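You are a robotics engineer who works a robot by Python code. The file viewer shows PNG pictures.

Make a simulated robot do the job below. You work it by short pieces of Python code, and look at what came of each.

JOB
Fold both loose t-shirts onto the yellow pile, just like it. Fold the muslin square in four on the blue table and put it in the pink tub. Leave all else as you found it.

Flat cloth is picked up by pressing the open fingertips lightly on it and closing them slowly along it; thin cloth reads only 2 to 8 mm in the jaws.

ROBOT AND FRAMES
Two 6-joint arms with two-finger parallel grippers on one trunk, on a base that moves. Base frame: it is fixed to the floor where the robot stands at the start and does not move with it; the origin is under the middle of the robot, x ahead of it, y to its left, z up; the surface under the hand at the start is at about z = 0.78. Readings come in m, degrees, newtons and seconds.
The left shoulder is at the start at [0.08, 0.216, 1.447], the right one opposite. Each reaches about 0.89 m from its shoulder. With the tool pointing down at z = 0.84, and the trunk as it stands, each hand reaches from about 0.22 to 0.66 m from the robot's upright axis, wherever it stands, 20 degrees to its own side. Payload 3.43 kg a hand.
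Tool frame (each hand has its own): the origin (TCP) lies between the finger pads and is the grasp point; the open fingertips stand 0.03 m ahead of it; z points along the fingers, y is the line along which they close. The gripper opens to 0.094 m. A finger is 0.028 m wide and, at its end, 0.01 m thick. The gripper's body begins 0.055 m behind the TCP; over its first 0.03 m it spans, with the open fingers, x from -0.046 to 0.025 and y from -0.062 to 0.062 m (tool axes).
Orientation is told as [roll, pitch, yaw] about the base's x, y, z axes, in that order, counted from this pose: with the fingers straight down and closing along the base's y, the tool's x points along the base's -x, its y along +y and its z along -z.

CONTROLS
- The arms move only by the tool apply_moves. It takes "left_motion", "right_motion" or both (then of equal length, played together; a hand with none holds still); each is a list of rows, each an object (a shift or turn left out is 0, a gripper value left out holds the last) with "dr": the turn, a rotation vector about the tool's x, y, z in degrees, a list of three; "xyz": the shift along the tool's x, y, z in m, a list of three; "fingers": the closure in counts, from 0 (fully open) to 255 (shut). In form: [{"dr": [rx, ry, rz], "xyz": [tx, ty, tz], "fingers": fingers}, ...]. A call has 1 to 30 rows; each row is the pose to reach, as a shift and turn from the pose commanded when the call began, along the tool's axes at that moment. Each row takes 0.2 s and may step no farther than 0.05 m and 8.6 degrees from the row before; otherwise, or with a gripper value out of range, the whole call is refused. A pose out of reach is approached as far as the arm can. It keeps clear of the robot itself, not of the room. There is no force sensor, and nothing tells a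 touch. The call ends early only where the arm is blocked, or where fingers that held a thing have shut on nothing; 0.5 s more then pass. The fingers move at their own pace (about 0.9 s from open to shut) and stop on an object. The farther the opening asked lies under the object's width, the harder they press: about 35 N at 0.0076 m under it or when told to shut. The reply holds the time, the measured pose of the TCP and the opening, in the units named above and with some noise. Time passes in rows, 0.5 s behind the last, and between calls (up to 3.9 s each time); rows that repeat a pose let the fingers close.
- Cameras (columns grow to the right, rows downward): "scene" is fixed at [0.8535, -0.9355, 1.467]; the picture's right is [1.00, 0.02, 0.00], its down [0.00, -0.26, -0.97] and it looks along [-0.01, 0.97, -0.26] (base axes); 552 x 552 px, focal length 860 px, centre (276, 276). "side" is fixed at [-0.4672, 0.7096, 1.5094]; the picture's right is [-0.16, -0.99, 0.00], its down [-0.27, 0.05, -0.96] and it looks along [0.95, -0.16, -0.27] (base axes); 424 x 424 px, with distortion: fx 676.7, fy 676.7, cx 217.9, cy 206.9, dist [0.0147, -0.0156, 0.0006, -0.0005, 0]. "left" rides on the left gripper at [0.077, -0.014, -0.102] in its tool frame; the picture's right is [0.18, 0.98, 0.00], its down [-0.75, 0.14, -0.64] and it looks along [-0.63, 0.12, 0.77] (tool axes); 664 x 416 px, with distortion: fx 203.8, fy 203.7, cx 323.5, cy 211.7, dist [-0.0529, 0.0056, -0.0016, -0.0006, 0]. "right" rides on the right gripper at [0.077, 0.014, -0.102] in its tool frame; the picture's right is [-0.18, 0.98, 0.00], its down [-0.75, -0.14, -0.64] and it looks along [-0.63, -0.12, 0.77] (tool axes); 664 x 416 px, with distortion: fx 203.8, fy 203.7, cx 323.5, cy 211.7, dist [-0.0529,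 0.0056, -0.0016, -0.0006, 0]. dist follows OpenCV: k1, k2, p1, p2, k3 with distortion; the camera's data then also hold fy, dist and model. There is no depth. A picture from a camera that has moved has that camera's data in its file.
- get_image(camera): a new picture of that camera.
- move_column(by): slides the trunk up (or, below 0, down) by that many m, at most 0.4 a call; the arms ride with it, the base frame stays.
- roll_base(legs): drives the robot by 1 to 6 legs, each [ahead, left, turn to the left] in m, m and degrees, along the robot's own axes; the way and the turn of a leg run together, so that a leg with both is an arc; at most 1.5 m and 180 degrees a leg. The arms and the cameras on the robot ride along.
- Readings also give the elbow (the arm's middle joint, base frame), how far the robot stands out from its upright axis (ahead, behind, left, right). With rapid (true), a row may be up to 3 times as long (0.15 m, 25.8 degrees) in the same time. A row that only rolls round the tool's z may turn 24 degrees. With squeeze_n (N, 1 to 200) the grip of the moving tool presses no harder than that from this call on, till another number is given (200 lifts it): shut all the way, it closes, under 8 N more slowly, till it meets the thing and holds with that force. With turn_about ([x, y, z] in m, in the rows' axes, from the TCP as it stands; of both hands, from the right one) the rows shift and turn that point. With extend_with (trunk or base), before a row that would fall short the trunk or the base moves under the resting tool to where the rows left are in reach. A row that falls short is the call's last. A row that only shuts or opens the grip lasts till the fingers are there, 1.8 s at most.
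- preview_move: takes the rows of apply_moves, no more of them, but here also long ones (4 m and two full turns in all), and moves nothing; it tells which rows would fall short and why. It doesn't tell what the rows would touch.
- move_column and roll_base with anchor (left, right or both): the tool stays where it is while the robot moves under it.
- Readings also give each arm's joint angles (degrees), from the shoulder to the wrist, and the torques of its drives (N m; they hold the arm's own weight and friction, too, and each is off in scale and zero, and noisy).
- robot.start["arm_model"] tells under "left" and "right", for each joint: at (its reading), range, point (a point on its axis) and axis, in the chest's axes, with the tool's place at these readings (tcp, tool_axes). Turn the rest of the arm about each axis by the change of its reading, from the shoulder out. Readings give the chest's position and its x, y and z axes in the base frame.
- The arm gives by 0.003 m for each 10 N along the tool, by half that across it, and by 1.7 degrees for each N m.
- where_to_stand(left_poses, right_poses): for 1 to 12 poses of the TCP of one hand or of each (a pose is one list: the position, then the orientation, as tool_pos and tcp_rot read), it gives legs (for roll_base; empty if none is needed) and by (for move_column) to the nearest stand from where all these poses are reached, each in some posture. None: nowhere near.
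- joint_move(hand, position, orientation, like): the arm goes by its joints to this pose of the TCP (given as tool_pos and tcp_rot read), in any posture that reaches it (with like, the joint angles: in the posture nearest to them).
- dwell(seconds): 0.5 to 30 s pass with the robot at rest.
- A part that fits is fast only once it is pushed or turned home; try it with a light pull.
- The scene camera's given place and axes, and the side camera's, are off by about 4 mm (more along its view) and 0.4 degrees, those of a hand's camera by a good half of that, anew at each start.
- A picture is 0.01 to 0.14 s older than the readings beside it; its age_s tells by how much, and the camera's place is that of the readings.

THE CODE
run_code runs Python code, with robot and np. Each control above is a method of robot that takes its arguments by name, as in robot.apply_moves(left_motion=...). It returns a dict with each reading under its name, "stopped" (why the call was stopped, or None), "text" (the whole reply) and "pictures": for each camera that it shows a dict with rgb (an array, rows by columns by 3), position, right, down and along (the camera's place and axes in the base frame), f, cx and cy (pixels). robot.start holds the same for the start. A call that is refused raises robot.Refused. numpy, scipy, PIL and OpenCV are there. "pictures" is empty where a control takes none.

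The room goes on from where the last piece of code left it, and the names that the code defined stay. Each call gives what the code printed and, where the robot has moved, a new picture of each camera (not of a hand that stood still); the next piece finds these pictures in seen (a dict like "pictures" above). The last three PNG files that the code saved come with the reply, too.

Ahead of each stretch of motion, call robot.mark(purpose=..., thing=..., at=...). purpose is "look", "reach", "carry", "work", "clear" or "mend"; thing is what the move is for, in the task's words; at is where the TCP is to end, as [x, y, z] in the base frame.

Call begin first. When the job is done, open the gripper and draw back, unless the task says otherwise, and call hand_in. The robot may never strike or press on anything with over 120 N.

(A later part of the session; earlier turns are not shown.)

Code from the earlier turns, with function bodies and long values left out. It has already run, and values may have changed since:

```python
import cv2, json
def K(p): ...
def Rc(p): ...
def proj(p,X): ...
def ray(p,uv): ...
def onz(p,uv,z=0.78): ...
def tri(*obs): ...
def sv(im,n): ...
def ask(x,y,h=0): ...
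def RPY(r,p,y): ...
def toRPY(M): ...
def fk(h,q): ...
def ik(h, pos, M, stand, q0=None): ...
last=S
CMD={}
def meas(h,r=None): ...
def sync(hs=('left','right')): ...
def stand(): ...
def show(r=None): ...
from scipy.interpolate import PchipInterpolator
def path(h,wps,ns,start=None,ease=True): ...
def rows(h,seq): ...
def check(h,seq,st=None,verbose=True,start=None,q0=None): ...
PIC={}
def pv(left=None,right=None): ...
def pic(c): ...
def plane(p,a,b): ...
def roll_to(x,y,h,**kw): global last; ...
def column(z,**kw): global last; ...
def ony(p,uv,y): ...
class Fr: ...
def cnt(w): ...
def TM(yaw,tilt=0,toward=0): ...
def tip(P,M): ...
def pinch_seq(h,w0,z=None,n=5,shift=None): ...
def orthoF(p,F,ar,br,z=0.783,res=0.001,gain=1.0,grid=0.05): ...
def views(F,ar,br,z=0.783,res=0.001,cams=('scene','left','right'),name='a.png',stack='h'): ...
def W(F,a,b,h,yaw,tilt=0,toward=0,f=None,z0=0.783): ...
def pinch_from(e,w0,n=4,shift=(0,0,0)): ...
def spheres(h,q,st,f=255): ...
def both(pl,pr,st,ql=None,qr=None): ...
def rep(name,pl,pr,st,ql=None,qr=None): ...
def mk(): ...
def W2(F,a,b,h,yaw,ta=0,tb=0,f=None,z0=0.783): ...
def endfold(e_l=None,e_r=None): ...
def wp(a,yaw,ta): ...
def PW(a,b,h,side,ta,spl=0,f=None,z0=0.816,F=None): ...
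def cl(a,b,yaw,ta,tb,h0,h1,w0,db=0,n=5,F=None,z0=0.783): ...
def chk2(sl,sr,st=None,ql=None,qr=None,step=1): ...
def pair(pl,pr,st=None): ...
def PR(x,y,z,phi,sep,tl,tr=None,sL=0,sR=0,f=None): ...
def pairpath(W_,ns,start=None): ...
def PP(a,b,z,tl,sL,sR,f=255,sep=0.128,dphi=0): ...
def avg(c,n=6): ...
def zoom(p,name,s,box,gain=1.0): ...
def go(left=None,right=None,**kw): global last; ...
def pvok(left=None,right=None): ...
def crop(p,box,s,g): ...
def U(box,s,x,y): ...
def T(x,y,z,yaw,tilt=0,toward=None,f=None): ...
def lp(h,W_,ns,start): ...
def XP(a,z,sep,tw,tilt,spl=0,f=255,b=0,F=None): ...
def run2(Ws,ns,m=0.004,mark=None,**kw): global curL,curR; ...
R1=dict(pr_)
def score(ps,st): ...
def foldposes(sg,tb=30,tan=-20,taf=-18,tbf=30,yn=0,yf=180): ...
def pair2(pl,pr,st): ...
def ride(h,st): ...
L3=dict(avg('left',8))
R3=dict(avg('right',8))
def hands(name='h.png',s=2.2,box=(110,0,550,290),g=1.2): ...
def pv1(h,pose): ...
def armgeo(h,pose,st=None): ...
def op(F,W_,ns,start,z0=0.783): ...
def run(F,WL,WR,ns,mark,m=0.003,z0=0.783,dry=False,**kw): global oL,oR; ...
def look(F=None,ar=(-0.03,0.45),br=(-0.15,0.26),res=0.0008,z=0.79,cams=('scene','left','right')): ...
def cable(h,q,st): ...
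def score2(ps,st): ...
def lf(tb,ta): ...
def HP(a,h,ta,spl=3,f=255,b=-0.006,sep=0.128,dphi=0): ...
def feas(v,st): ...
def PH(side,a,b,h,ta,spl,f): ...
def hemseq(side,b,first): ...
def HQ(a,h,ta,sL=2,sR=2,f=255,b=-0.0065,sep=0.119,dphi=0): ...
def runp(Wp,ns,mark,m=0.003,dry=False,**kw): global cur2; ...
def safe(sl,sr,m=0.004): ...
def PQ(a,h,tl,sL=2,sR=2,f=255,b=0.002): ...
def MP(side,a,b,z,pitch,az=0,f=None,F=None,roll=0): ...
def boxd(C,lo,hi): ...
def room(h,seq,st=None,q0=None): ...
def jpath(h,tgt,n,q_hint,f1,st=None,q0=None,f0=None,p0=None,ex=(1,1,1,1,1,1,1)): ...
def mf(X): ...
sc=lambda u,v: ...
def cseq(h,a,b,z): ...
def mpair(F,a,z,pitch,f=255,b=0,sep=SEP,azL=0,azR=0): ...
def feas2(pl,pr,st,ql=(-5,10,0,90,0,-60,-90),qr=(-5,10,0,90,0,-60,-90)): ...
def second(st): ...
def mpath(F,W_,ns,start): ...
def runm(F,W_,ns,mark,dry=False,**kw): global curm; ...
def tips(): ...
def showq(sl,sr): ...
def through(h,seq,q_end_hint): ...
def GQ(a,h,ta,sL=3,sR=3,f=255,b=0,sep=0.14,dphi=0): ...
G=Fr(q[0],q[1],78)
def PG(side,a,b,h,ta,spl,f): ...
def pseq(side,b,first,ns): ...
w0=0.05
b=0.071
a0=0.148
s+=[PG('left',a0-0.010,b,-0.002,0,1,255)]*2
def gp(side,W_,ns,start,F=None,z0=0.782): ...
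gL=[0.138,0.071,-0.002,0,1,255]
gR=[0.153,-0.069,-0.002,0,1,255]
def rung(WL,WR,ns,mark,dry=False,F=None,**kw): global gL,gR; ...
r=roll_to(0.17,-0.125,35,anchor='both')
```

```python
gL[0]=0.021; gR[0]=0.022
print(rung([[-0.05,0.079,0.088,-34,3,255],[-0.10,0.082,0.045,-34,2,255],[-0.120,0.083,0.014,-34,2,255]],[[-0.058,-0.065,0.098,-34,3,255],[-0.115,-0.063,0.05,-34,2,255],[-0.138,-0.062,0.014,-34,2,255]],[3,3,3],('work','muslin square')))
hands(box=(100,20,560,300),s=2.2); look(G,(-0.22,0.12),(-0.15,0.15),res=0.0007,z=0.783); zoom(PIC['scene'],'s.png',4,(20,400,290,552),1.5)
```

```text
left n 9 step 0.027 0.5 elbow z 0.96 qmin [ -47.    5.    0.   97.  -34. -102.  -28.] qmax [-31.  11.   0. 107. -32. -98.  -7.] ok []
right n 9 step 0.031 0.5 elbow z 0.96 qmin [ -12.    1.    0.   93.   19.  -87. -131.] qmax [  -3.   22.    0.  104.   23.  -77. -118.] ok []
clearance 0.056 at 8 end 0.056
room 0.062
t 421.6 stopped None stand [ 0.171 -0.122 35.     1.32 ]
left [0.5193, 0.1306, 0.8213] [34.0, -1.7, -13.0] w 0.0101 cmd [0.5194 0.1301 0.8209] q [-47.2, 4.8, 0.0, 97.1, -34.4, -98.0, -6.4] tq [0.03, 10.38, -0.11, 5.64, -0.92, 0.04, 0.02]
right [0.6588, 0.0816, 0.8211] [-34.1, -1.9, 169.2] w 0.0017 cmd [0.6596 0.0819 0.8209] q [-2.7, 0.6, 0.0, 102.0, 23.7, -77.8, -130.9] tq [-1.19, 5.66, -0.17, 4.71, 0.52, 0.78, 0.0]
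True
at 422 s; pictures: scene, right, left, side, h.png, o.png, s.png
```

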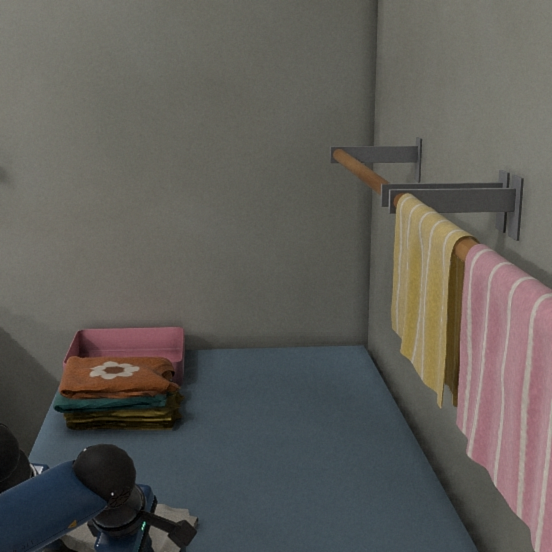

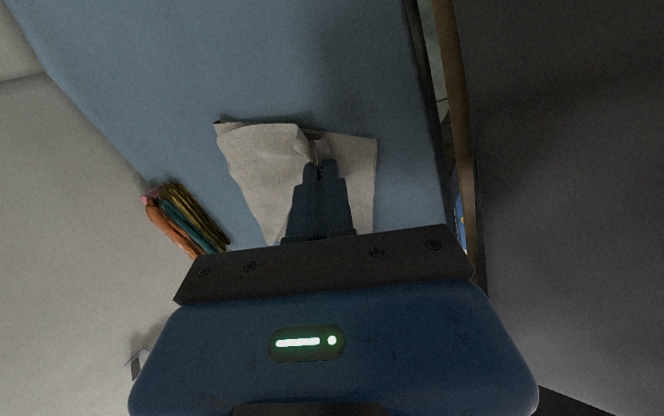

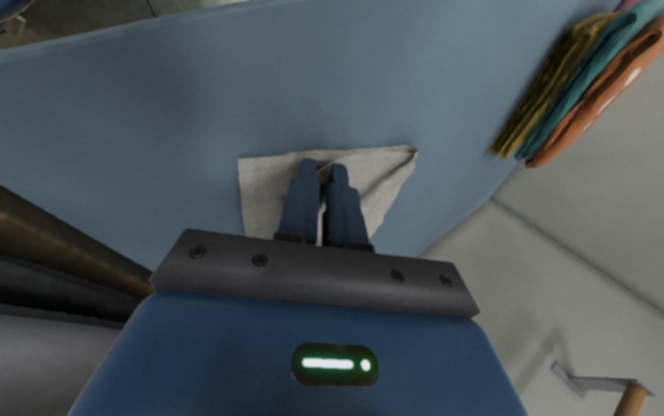

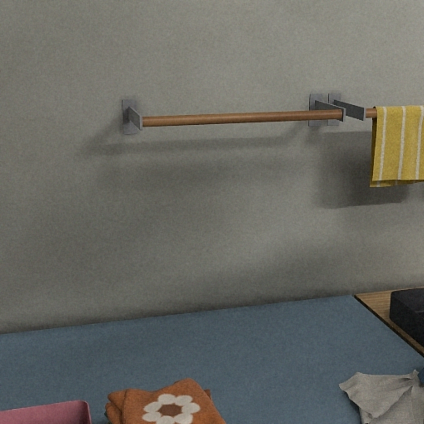

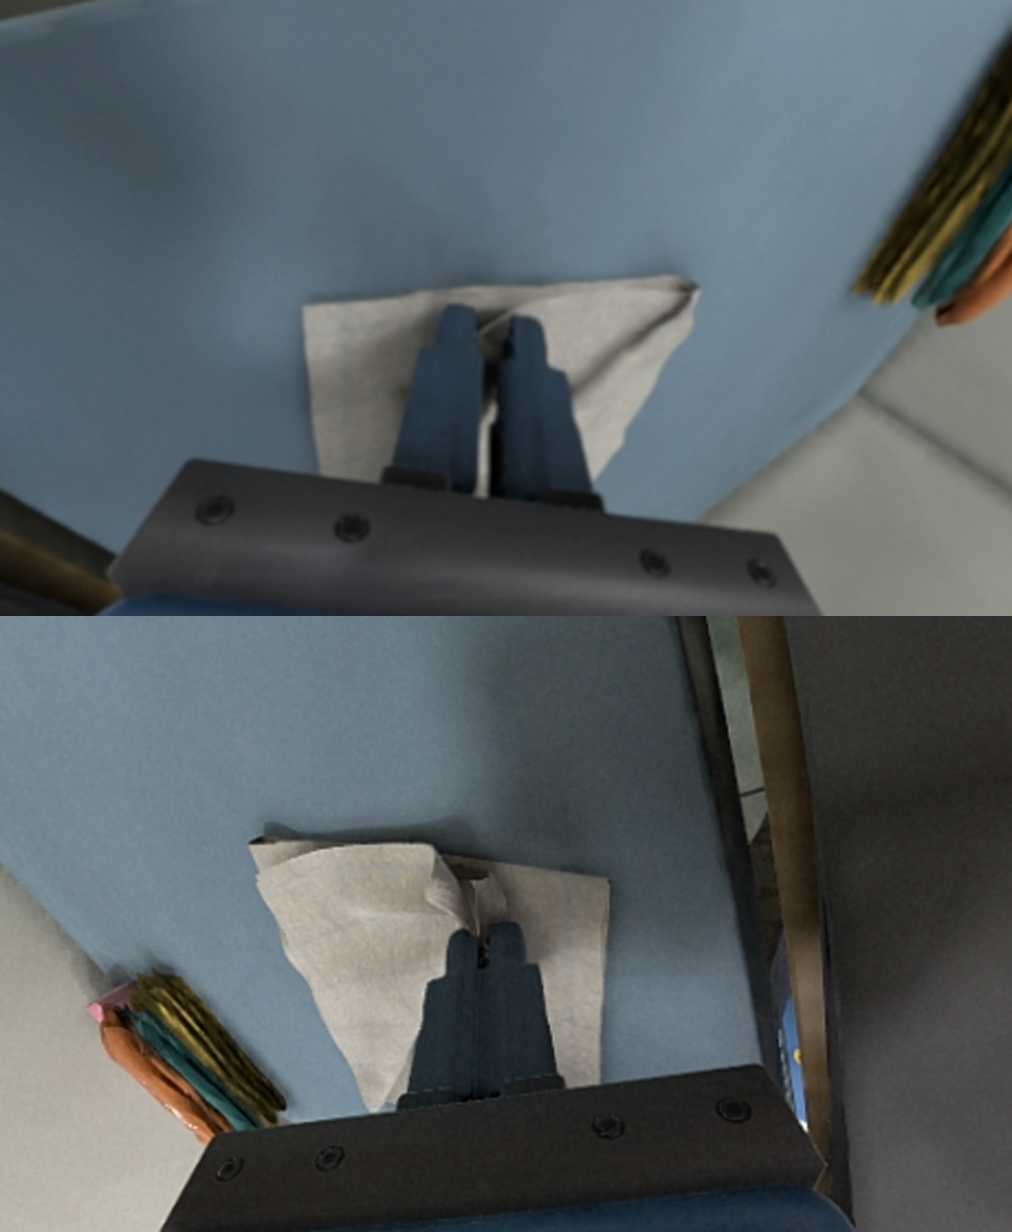

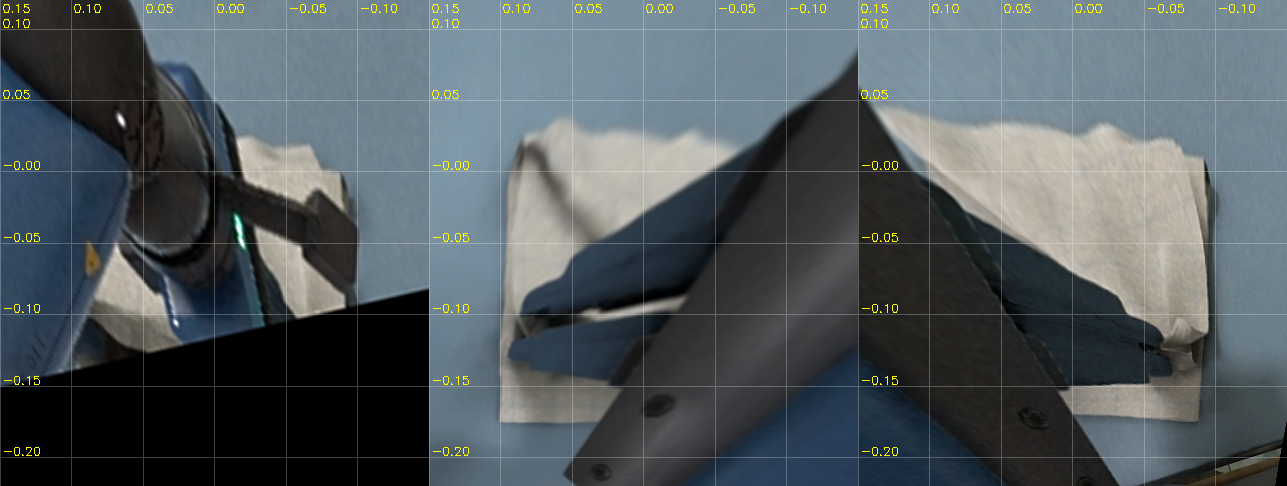

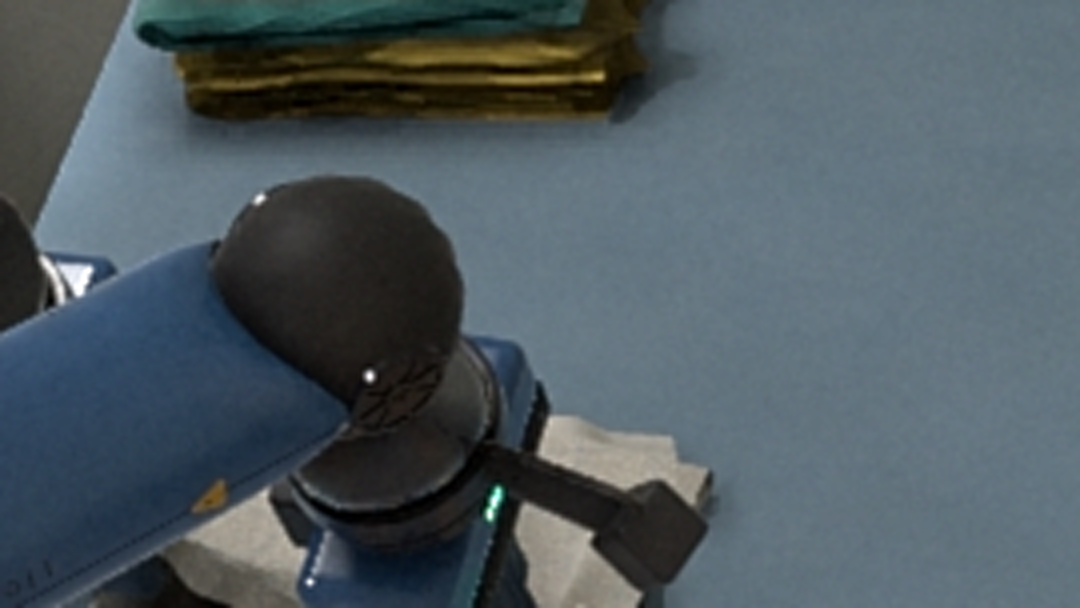

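```python
zoom(R3,'a.png',4,(400,90,664,300),1.8); zoom(R1,'b.png',6,(180,0,400,70),1.5); zoom(L3,'c.png',4,(60,20,280,270),1.6)
print(R3['position'],R1['position'],L3['position'])
```

```text
[0.8382 0.1187 1.004 ] [0.5083 0.0312 1.091 ] [0.4003 0.0816 0.9886]
at 422 s; pictures: a.png, b.png, c.png
```

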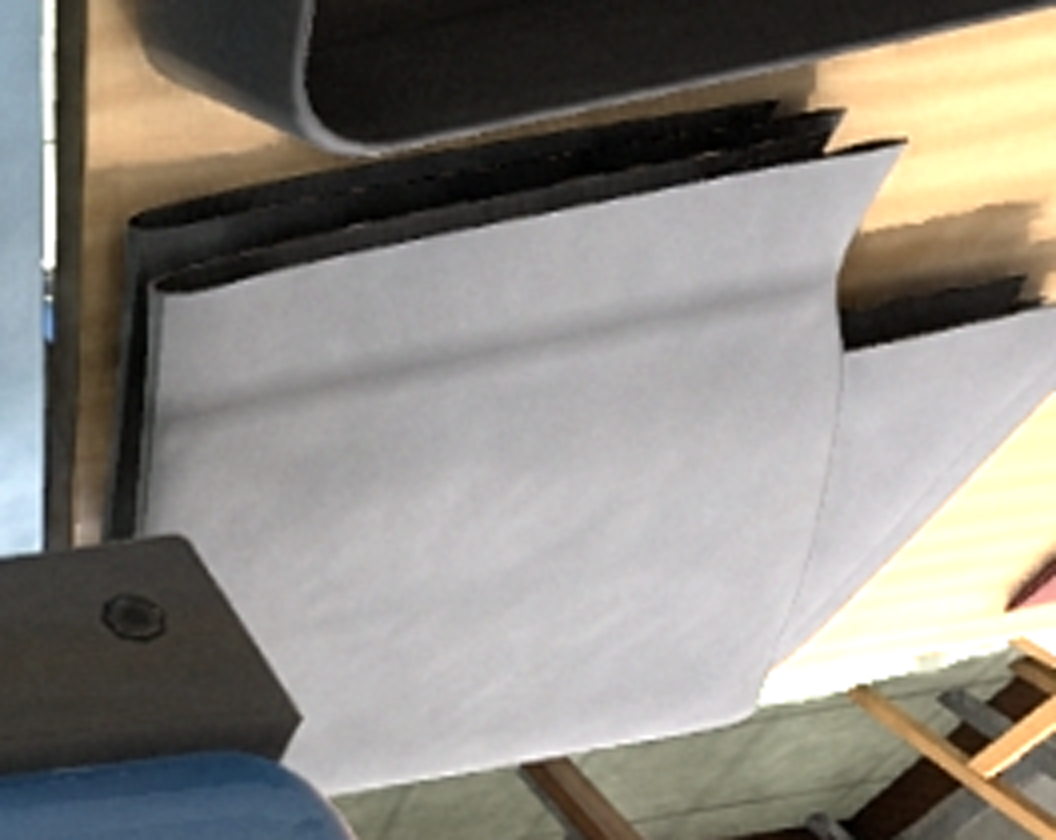

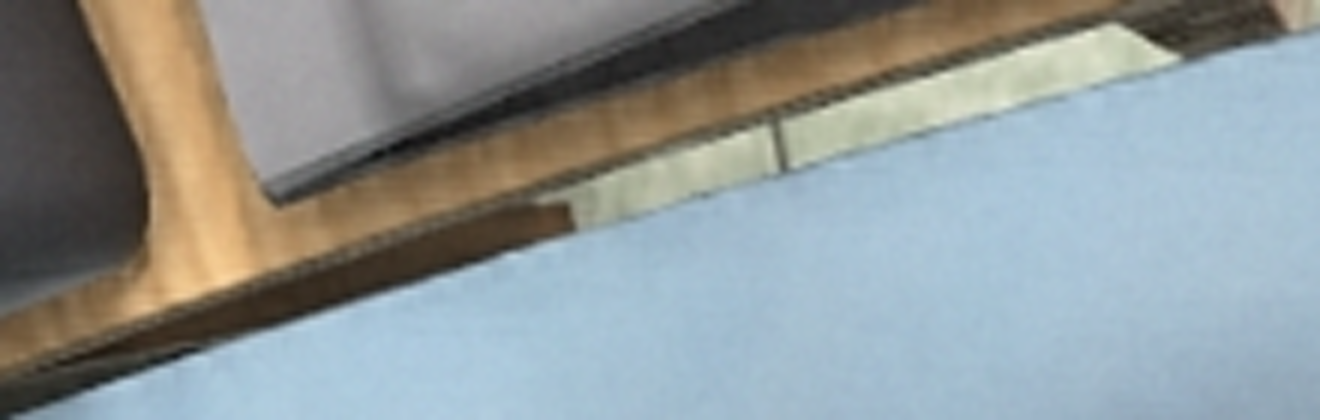

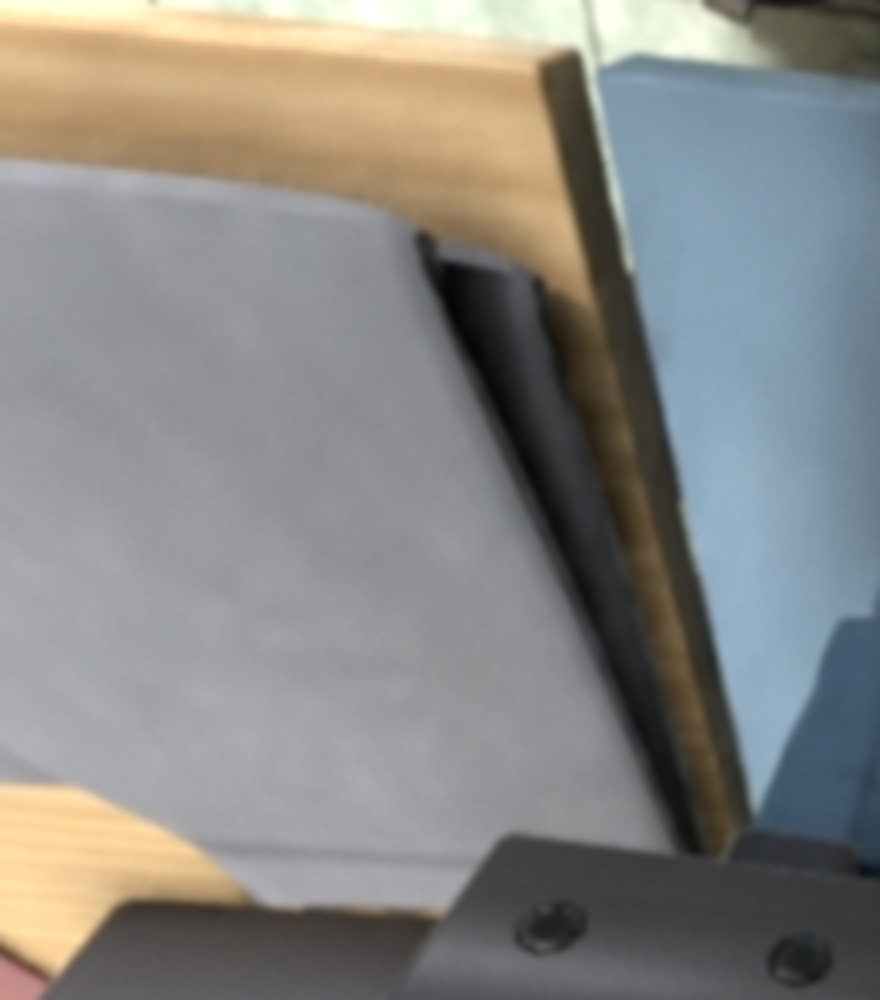

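```python
import inspect, time
S=avg('scene',6); D=avg('side',6); L=avg('left',4); R=avg('right',4)
sv(np.vstack([cv2.resize(L['rgb'],None,fx=1.6,fy=1.6,interpolation=cv2.INTER_CUBIC),cv2.resize(R['rgb'],None,fx=1.6,fy=1.6,interpolation=cv2.INTER_CUBIC)]),'h.png')
zoom(S,'s.png',2,(0,0,552,552),1.3); zoom(D,'d.png',2.4,(0,0,424,424),1.3)
```

```text
at 422 s; pictures: h.png, s.png, d.png
```

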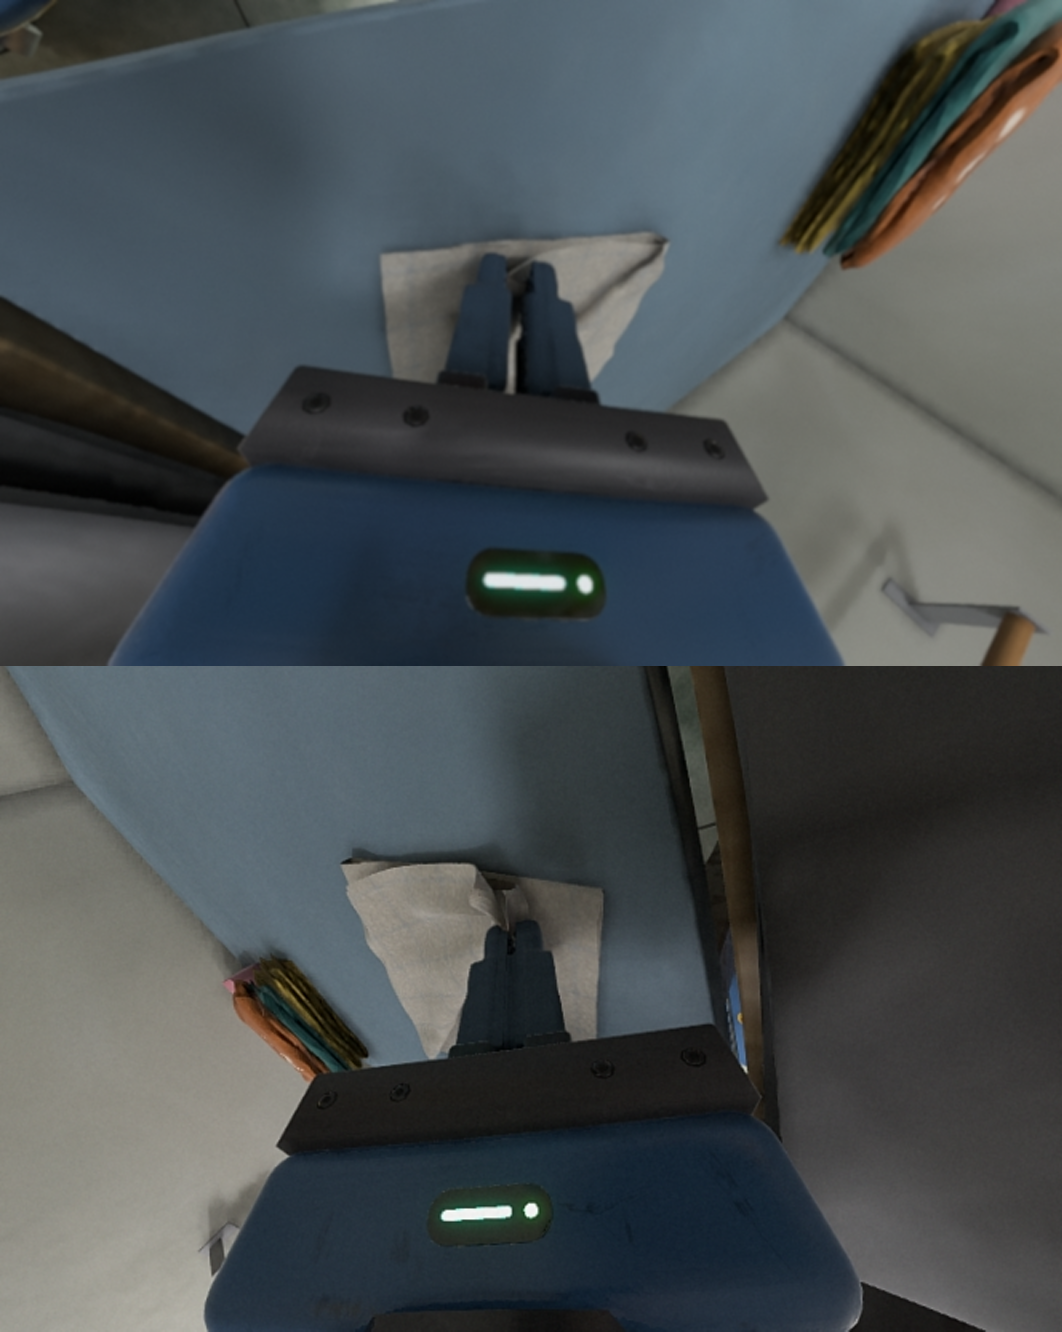

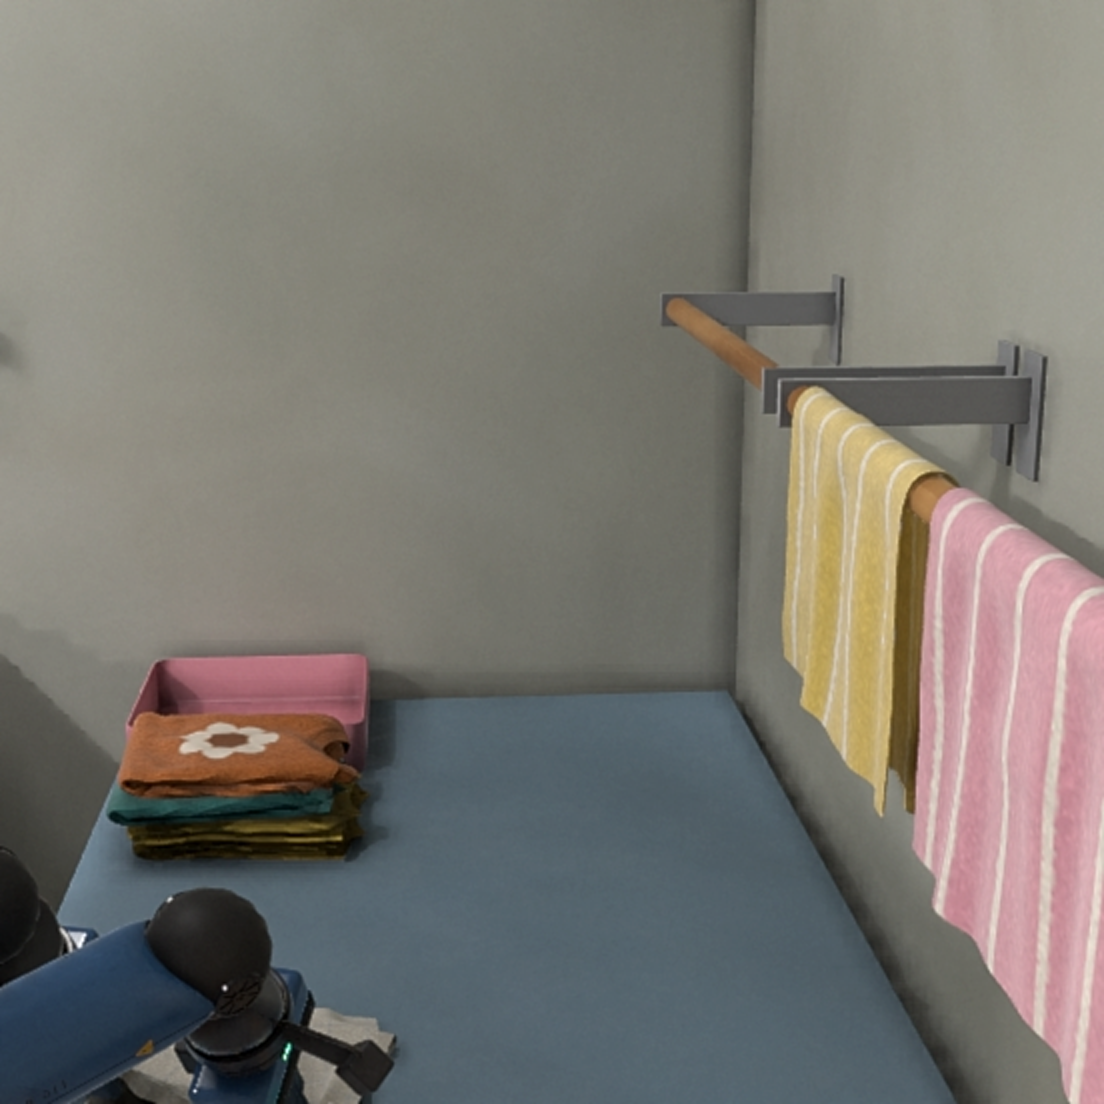

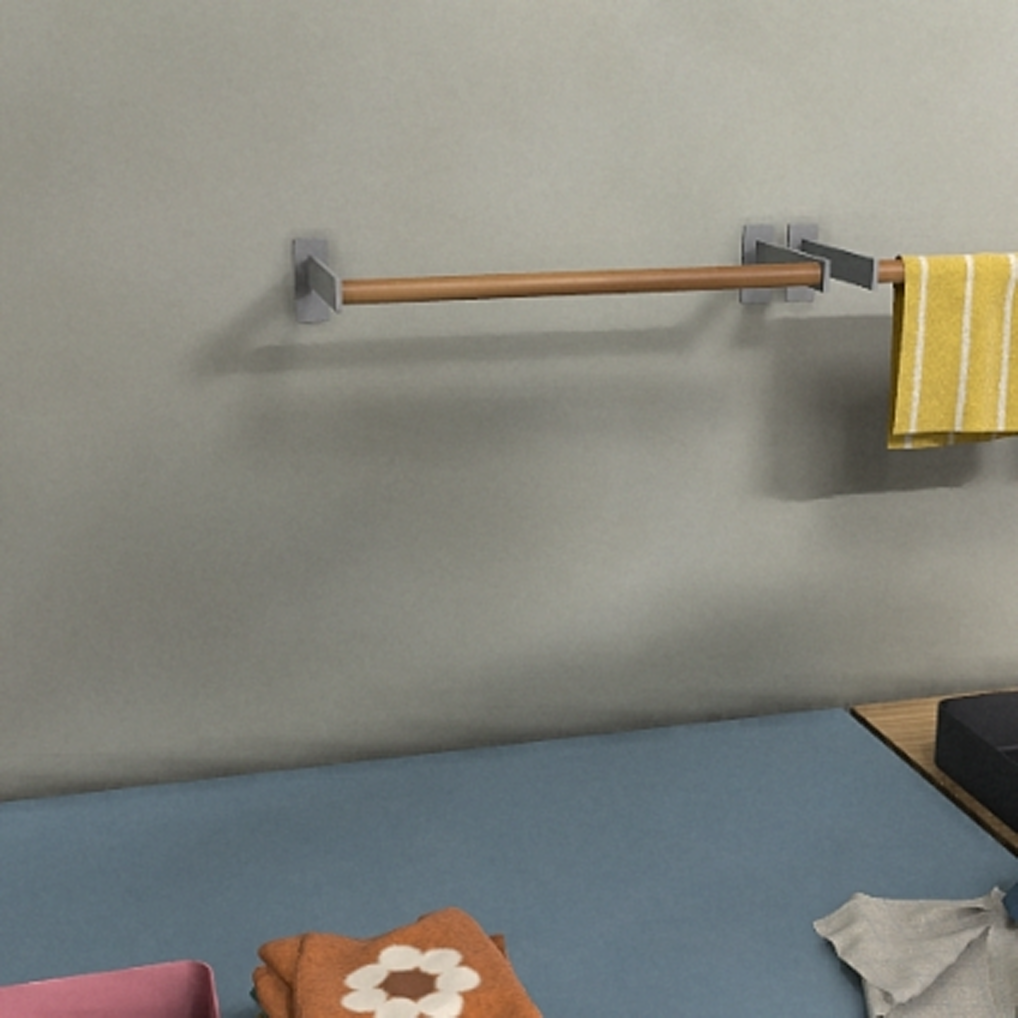

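```python
try:
    print(tri((R3,(440,163)),(R1,(224,31))))
    print(R3['position'],R1['position'])
    sv(np.vstack([cv2.resize(np.clip(p['rgb']*1.6,0,255).astype(np.uint8),None,fx=1.6,fy=1.6,interpolation=cv2.INTER_CUBIC) for p in (R3,R1)]),'a.png')
except Exception as e: print(e)
sv(np.vstack([cv2.resize(np.clip(p['rgb']*2.2,0,255).astype(np.uint8),None,fx=1.6,fy=1.6,interpolation=cv2.INTER_CUBIC) for p in (L,R)]),'h.png')
print(L['position'],R['position'])
def corners(p,M):
    return np.array([p+M@[x,y,z] for x in(-0.046,0.025) for y in(-0.062,0.062) for z in(-0.055,-0.085)])
for h in('left','right'): print(corners(*CMD[h]).round(3))
```

```text
'dict' object is not callable
[0.4264 0.0825 0.8955] [ 0.7228 -0.0011  0.8946]
[[0.545 0.04  0.833]
 [0.541 0.024 0.858]
 [0.567 0.14  0.902]
 [0.562 0.124 0.927]
 [0.476 0.056 0.831]
 [0.472 0.04  0.856]
 [0.498 0.156 0.9  ]
 [0.493 0.14  0.925]]
[[ 0.621  0.11   0.902]
 [ 0.618  0.094  0.927]
 [ 0.599  0.01   0.833]
 [ 0.597 -0.007  0.858]
 [ 0.69   0.097  0.9  ]
 [ 0.688  0.08   0.925]
 [ 0.669 -0.004  0.831]
 [ 0.666 -0.02   0.856]]
at 422 s; pictures: h.png
```

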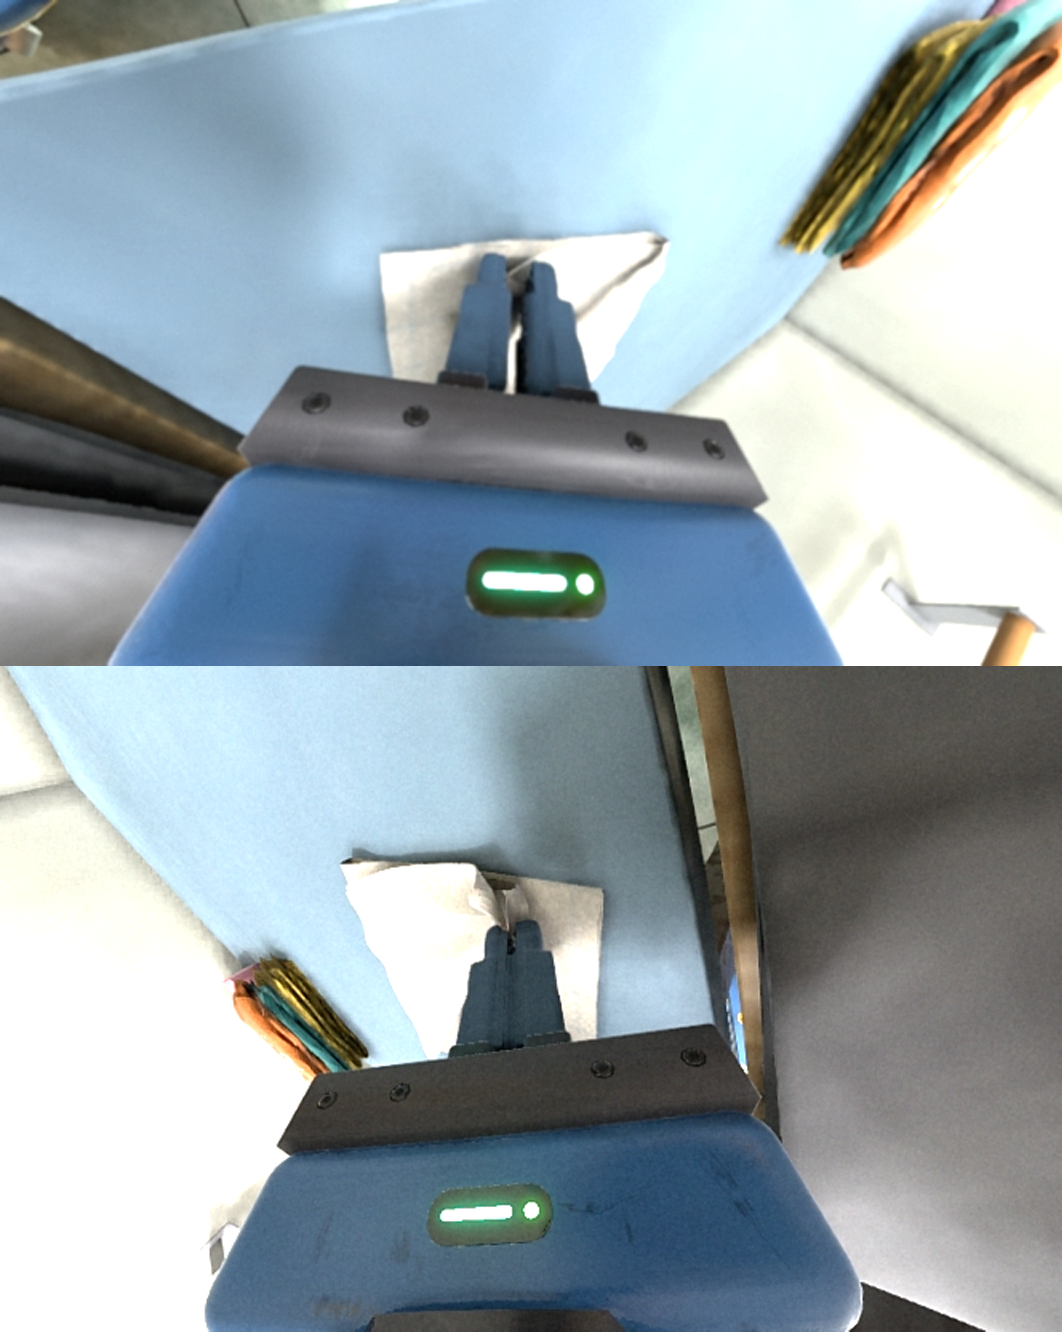

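```python
import types,traceback
try: print(tri((R3,(440,163)),(R1,(224,31))))
except Exception: print(traceback.format_exc())
def names(co):
    s=set(co.co_names)
    for c in co.co_consts:
        if isinstance(c,types.CodeType): s|=names(c)
    return s
for k,v in list(globals().items()):
    if isinstance(v,types.FunctionType) and v.__globals__ is globals():
        n=names(v.__code__)&{'S','D','L','R','f','corners','h'}
        if n: print(k,n)
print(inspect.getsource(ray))
```

```text
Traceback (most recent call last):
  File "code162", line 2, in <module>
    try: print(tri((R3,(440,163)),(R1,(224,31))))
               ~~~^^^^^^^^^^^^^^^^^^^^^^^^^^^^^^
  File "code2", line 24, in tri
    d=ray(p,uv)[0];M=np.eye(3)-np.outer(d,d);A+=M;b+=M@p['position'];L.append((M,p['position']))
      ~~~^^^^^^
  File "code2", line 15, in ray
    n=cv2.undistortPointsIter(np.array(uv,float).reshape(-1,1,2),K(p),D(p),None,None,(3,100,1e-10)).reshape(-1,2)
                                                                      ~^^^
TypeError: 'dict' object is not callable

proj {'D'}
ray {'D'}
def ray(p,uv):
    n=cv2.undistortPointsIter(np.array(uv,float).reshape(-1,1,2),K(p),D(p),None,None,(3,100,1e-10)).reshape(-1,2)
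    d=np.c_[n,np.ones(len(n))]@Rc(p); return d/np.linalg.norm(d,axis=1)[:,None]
at 422 s; pictures: none, as the robot has not moved
```

```python
Dp=D; Sp=S; Lp=L; Rp=R
print(Dp.keys(),Sp.keys(),Dp.get('dist'))
def D(p): 
    d=p.get('dist'); return np.array(d,float) if d is not None else np.zeros(5)
print(tri((R3,(440,163)),(R1,(224,31))))
print(R3['position'],R1['position'])
sv(np.vstack([cv2.resize(np.clip(p['rgb']*1.6,0,255).astype(np.uint8),None,fx=1.6,fy=1.6,interpolation=cv2.INTER_CUBIC) for p in (R3,R1)]),'a.png')
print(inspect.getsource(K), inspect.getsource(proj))
```

```text
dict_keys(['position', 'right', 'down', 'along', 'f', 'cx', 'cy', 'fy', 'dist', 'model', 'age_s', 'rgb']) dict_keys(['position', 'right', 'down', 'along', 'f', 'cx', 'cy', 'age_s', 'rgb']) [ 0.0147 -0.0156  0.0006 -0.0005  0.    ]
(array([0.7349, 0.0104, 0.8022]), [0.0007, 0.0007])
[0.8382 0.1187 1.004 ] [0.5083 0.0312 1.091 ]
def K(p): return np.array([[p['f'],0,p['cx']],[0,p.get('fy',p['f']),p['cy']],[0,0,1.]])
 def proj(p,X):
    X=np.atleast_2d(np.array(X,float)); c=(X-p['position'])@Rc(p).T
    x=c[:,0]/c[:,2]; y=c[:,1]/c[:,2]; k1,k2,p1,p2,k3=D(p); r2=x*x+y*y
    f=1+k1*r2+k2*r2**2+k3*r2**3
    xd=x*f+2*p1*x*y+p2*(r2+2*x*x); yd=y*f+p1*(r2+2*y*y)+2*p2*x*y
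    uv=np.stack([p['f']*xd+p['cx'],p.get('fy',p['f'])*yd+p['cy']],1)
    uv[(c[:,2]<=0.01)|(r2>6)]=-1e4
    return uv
at 422 s; pictures: a.png
```

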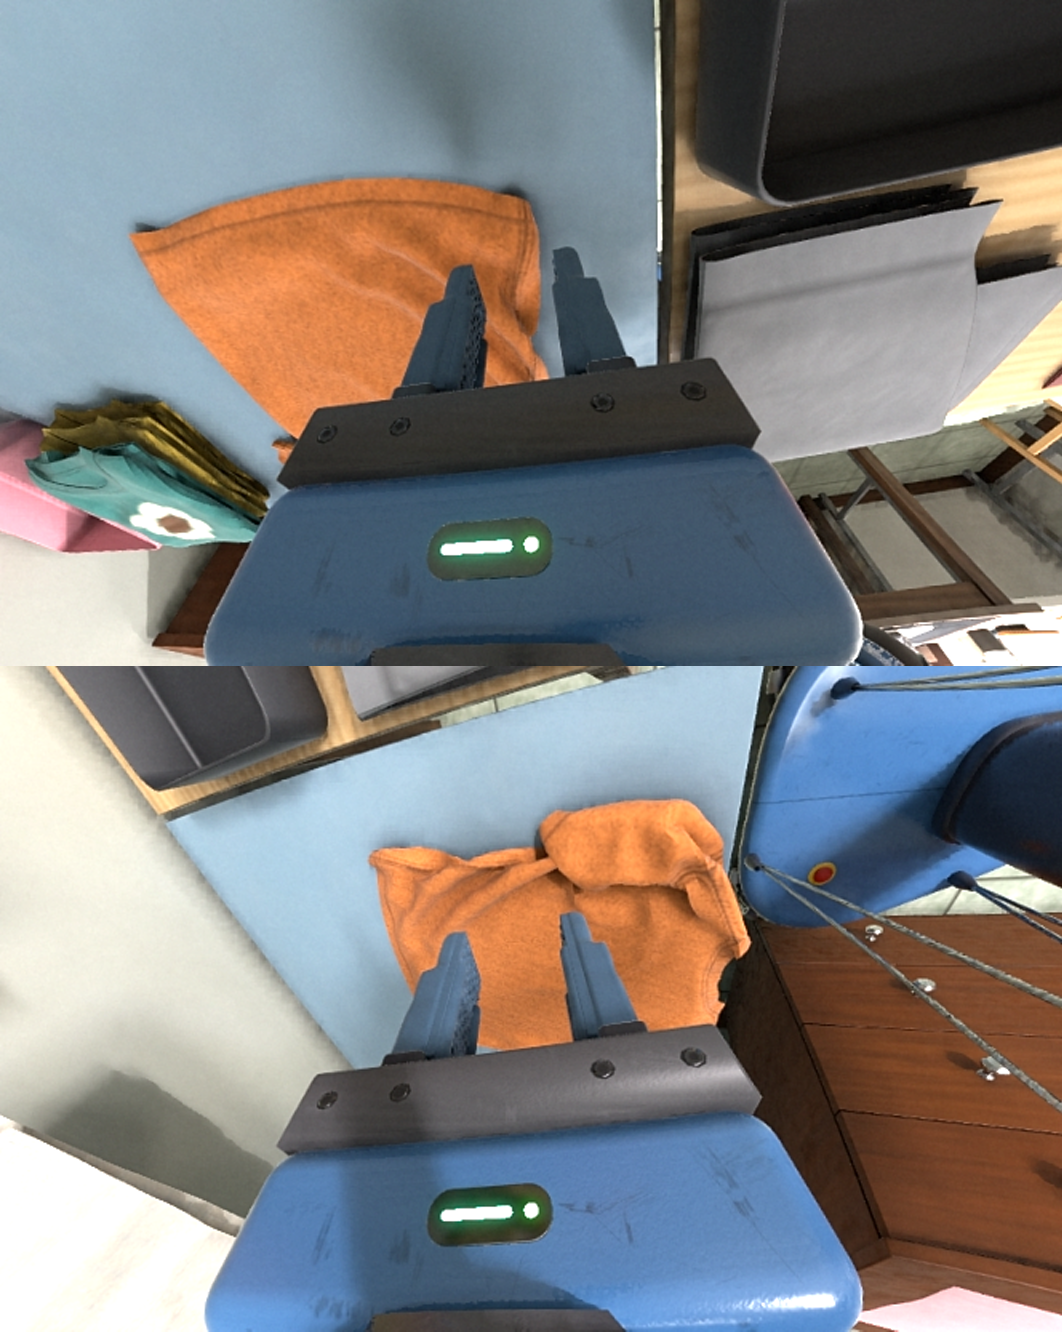

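```python
WL=[[-0.121,0.083,0.018,-34,2,cnt(0.020)],[-0.176,0.086,0.018,-32,2,cnt(0.020)],[-0.190,0.092,0.050,-20,4,cnt(0.028)],[-0.170,0.110,0.095,-8,8,cnt(0.045)]]
WR=[[-0.139,-0.062,0.016,-33,2,cnt(0.014)],[-0.180,-0.063,0.016,-28,2,cnt(0.014)],[-0.190,-0.066,0.050,-18,4,cnt(0.025)],[-0.165,-0.085,0.095,-8,6,cnt(0.045)]]
ns=[3,6,3,3]
ok=rung(WL,WR,ns,('clear','muslin square'),dry=True)
sr=gp('right',WR,ns,gR); print(np.array([corners(p,M)[:,2].min() for p,M,f in sr]).round(3))
print(last['text'])
```

```text
left n 15 step 0.023 4.8 elbow z 0.96 qmin [ -54.    2.    0.   98.  -34. -114.  -12.] qmax [-39.   5.   0. 122.  -7. -98.  -1.] BAD [(14, np.float64(0.001), np.float64(0.6))]
right n 15 step 0.024 3.8 elbow z 0.96 qmin [  -5.   -1.    0.  102.   11. -114. -131.] qmax [  -1.   17.    0.  109.   23.  -78. -123.] BAD [(14, np.float64(0.005), np.float64(1.7))]
clearance 0.037 at 8 end 0.08
room 0.062
[0.832 0.834 0.835 0.836 0.837 0.838 0.839 0.841 0.843 0.853 0.872 0.892
 0.91  0.929 0.949]
clock: 421.6
left_tool_pos: [0.5193, 0.1306, 0.8213]
left_tcp_rot: [34.0, -1.7, -13.0]
left_gripper_width: 0.0101
left_joint angles: [-47.2, 4.8, 0.0, 97.1, -34.4, -98.0, -6.4]
left_joint torques: [0.03, 10.38, -0.11, 5.64, -0.92, 0.04, 0.02]
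left_elbow: [0.177, 0.087, 0.962]
right_tool_pos: [0.6588, 0.0816, 0.8211]
right_tcp_rot: [-34.1, -1.9, 169.2]
right_gripper_width: 0.0017
right_joint angles: [-2.7, 0.6, 0.0, 102.0, 23.7, -77.8, -130.9]
right_joint torques: [-1.19, 5.66, -0.17, 4.71, 0.52, 0.78, 0.0]
right_elbow: [0.391, -0.2271, 0.958]
left joints allow a turn about the tool's z of: [160.0, -170.0]
right joints allow a turn about the tool's z of: [300.0, -40.0]
trunk travel left (down, up): [-0.651, 0.189]
robot x, y, heading: [0.1711, -0.1223, 35.0]
stands out: [0.54, 0.4, 0.34, 0.37]
chest position: [0.1698, -0.1209, 1.3197]
chest axes: [[0.8189, 0.574, -0.0001], [-0.574, 0.8189, 0.0], [0.0001, 0.0001, 1.0]]
at 422 s; pictures: none, as the robot has not moved
```

```python
WL[2]=[-0.188,0.092,0.048,-26,4,cnt(0.028)]; WL[3]=[-0.160,0.110,0.095,-20,8,cnt(0.045)]
WR[2]=[-0.188,-0.066,0.048,-23,4,cnt(0.025)]; WR[3]=[-0.155,-0.085,0.095,-18,6,cnt(0.045)]
ok=rung(WL,WR,ns,('clear','muslin square'))
if ok:
    look(G,(-0.24,0.10),(-0.16,0.16),res=0.0006,z=0.787,cams=('left','right')); hands('h.png',2.2,(110,20,550,290),1.1)
```

```text
left n 15 step 0.025 2.5 elbow z 0.96 qmin [ -55.    1.    0.   98.  -34. -112.  -13.] qmax [-45.   5.   0. 121. -21. -98.  -1.] ok []
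right n 15 step 0.026 2.0 elbow z 0.96 qmin [  -3.   -1.    0.  102.   17. -108. -131.] qmax [  -1.   14.    0.  110.   23.  -78. -124.] ok []
clearance 0.037 at 8 end 0.082
room 0.062
t 425.1 stopped None stand [ 0.171 -0.122 35.     1.32 ]
left [0.483, 0.1046, 0.9043] [20.3, -7.3, -14.9] w 0.045 cmd [0.483  0.1037 0.9049] q [-45.3, 1.4, 0.0, 120.6, -21.3, -111.6, -13.0] tq [0.04, 8.97, -0.03, 5.39, -0.56, 0.1, 0.04]
right [0.6812, 0.0671, 0.9056] [-18.1, -5.8, 169.7] w 0.0446 cmd [0.6822 0.0674 0.9054] q [-2.4, 13.5, 0.0, 105.9, 17.2, -108.7, -124.3] tq [-1.97, 8.21, 0.15, 4.16, 0.34, 0.57, 0.13]
at 425 s; pictures: scene, right, left, side, o.png, h.png
```

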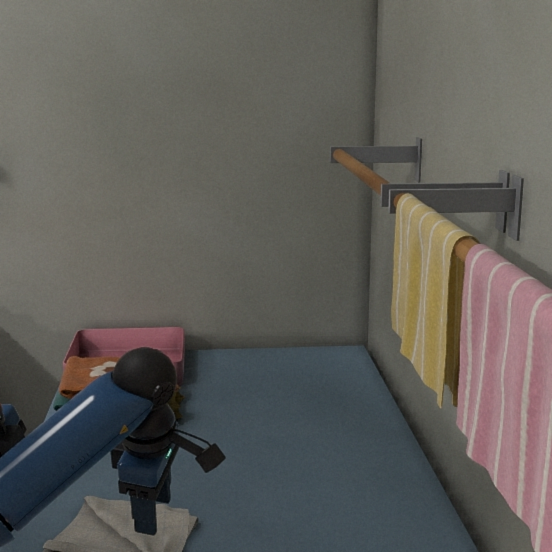

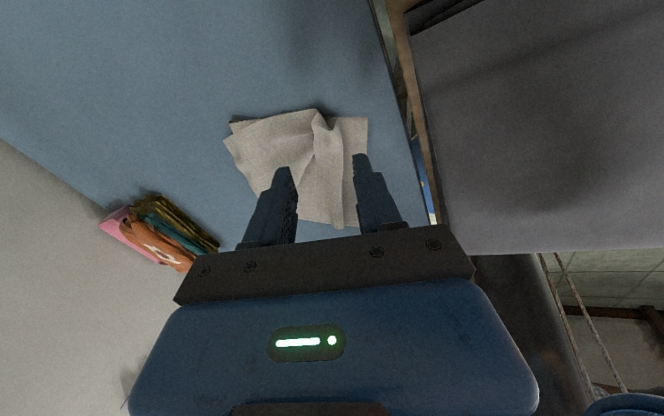

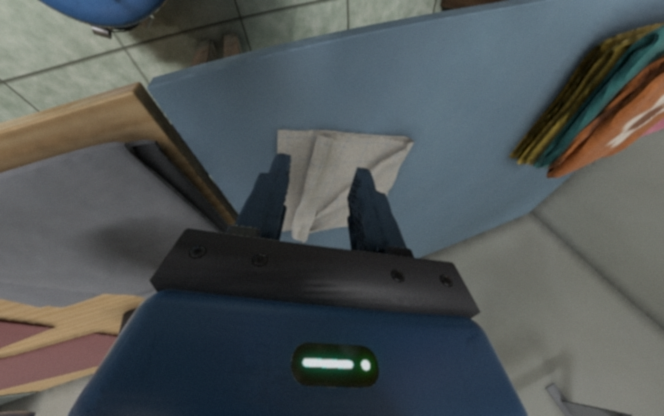

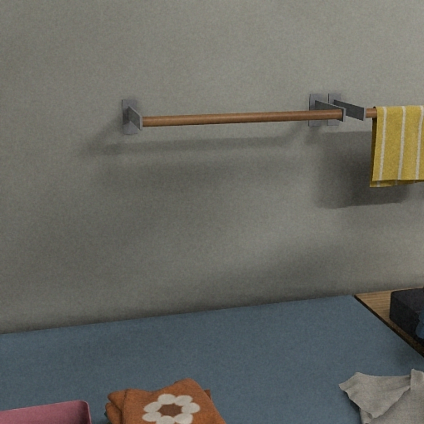

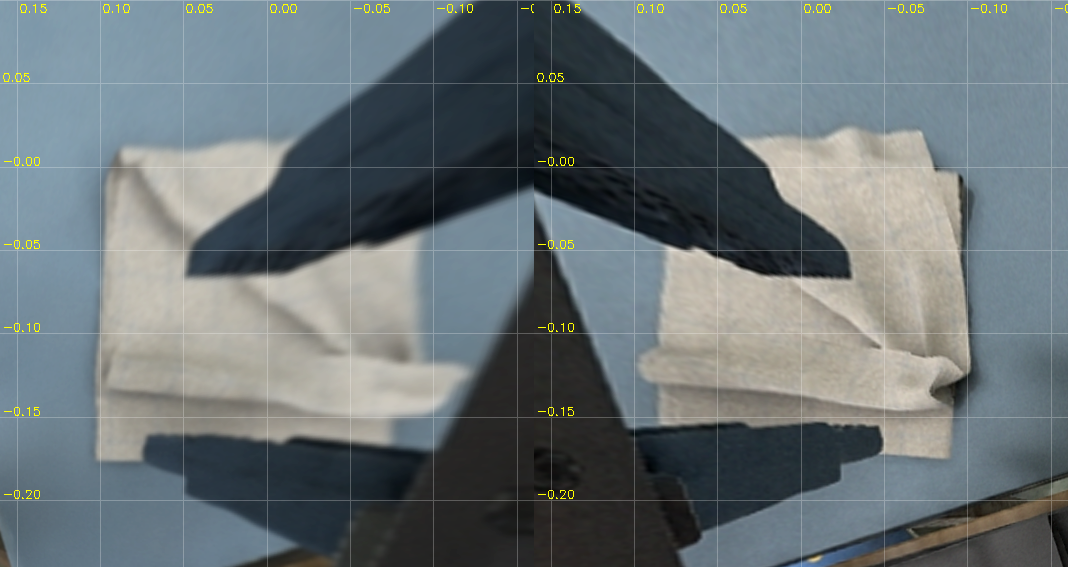

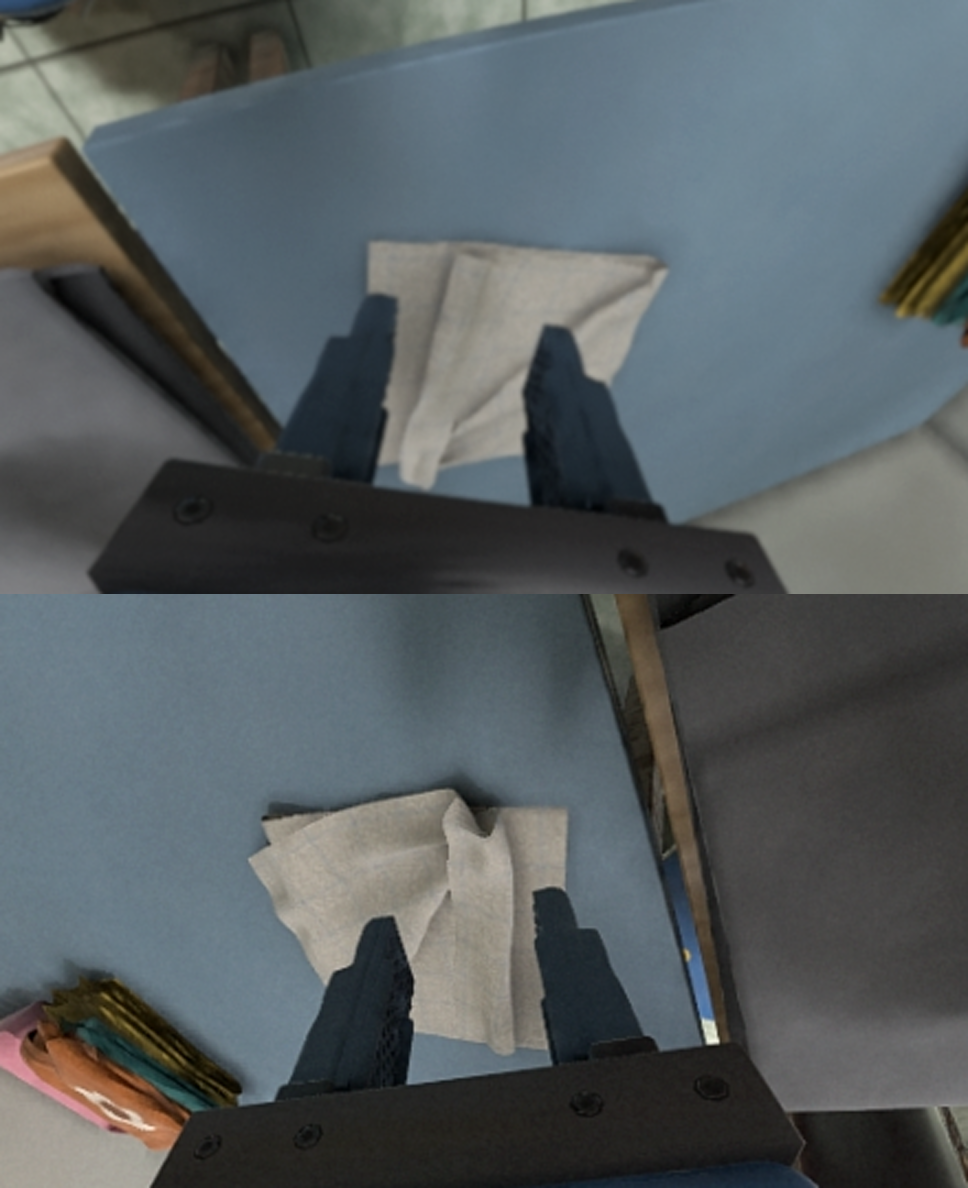

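```python
ML1=avg('left',10); MR1=avg('right',10); MS1=avg('scene',10); MD1=avg('side',10)
def crop(p,box,s,g=1.0,lo=0):
    im=np.clip((p['rgb'][box[1]:box[3],box[0]:box[2]].astype(float)-lo)*g,0,255).astype(np.uint8); return cv2.resize(im,None,fx=s,fy=s,interpolation=cv2.INTER_CUBIC)
sv(crop(MR1,(210,95,390,240),6,2.4,40),'r.png'); sv(crop(ML1,(255,110,435,255),6,2.2,60),'l.png')
sv(np.vstack([crop(MS1,(30,480,210,552),6,2.2,40),crop(MD1,(324,354,424,424),10.8,2.0,50)]),'s.png')
```

```text
at 425 s; pictures: r.png, l.png, s.png
```

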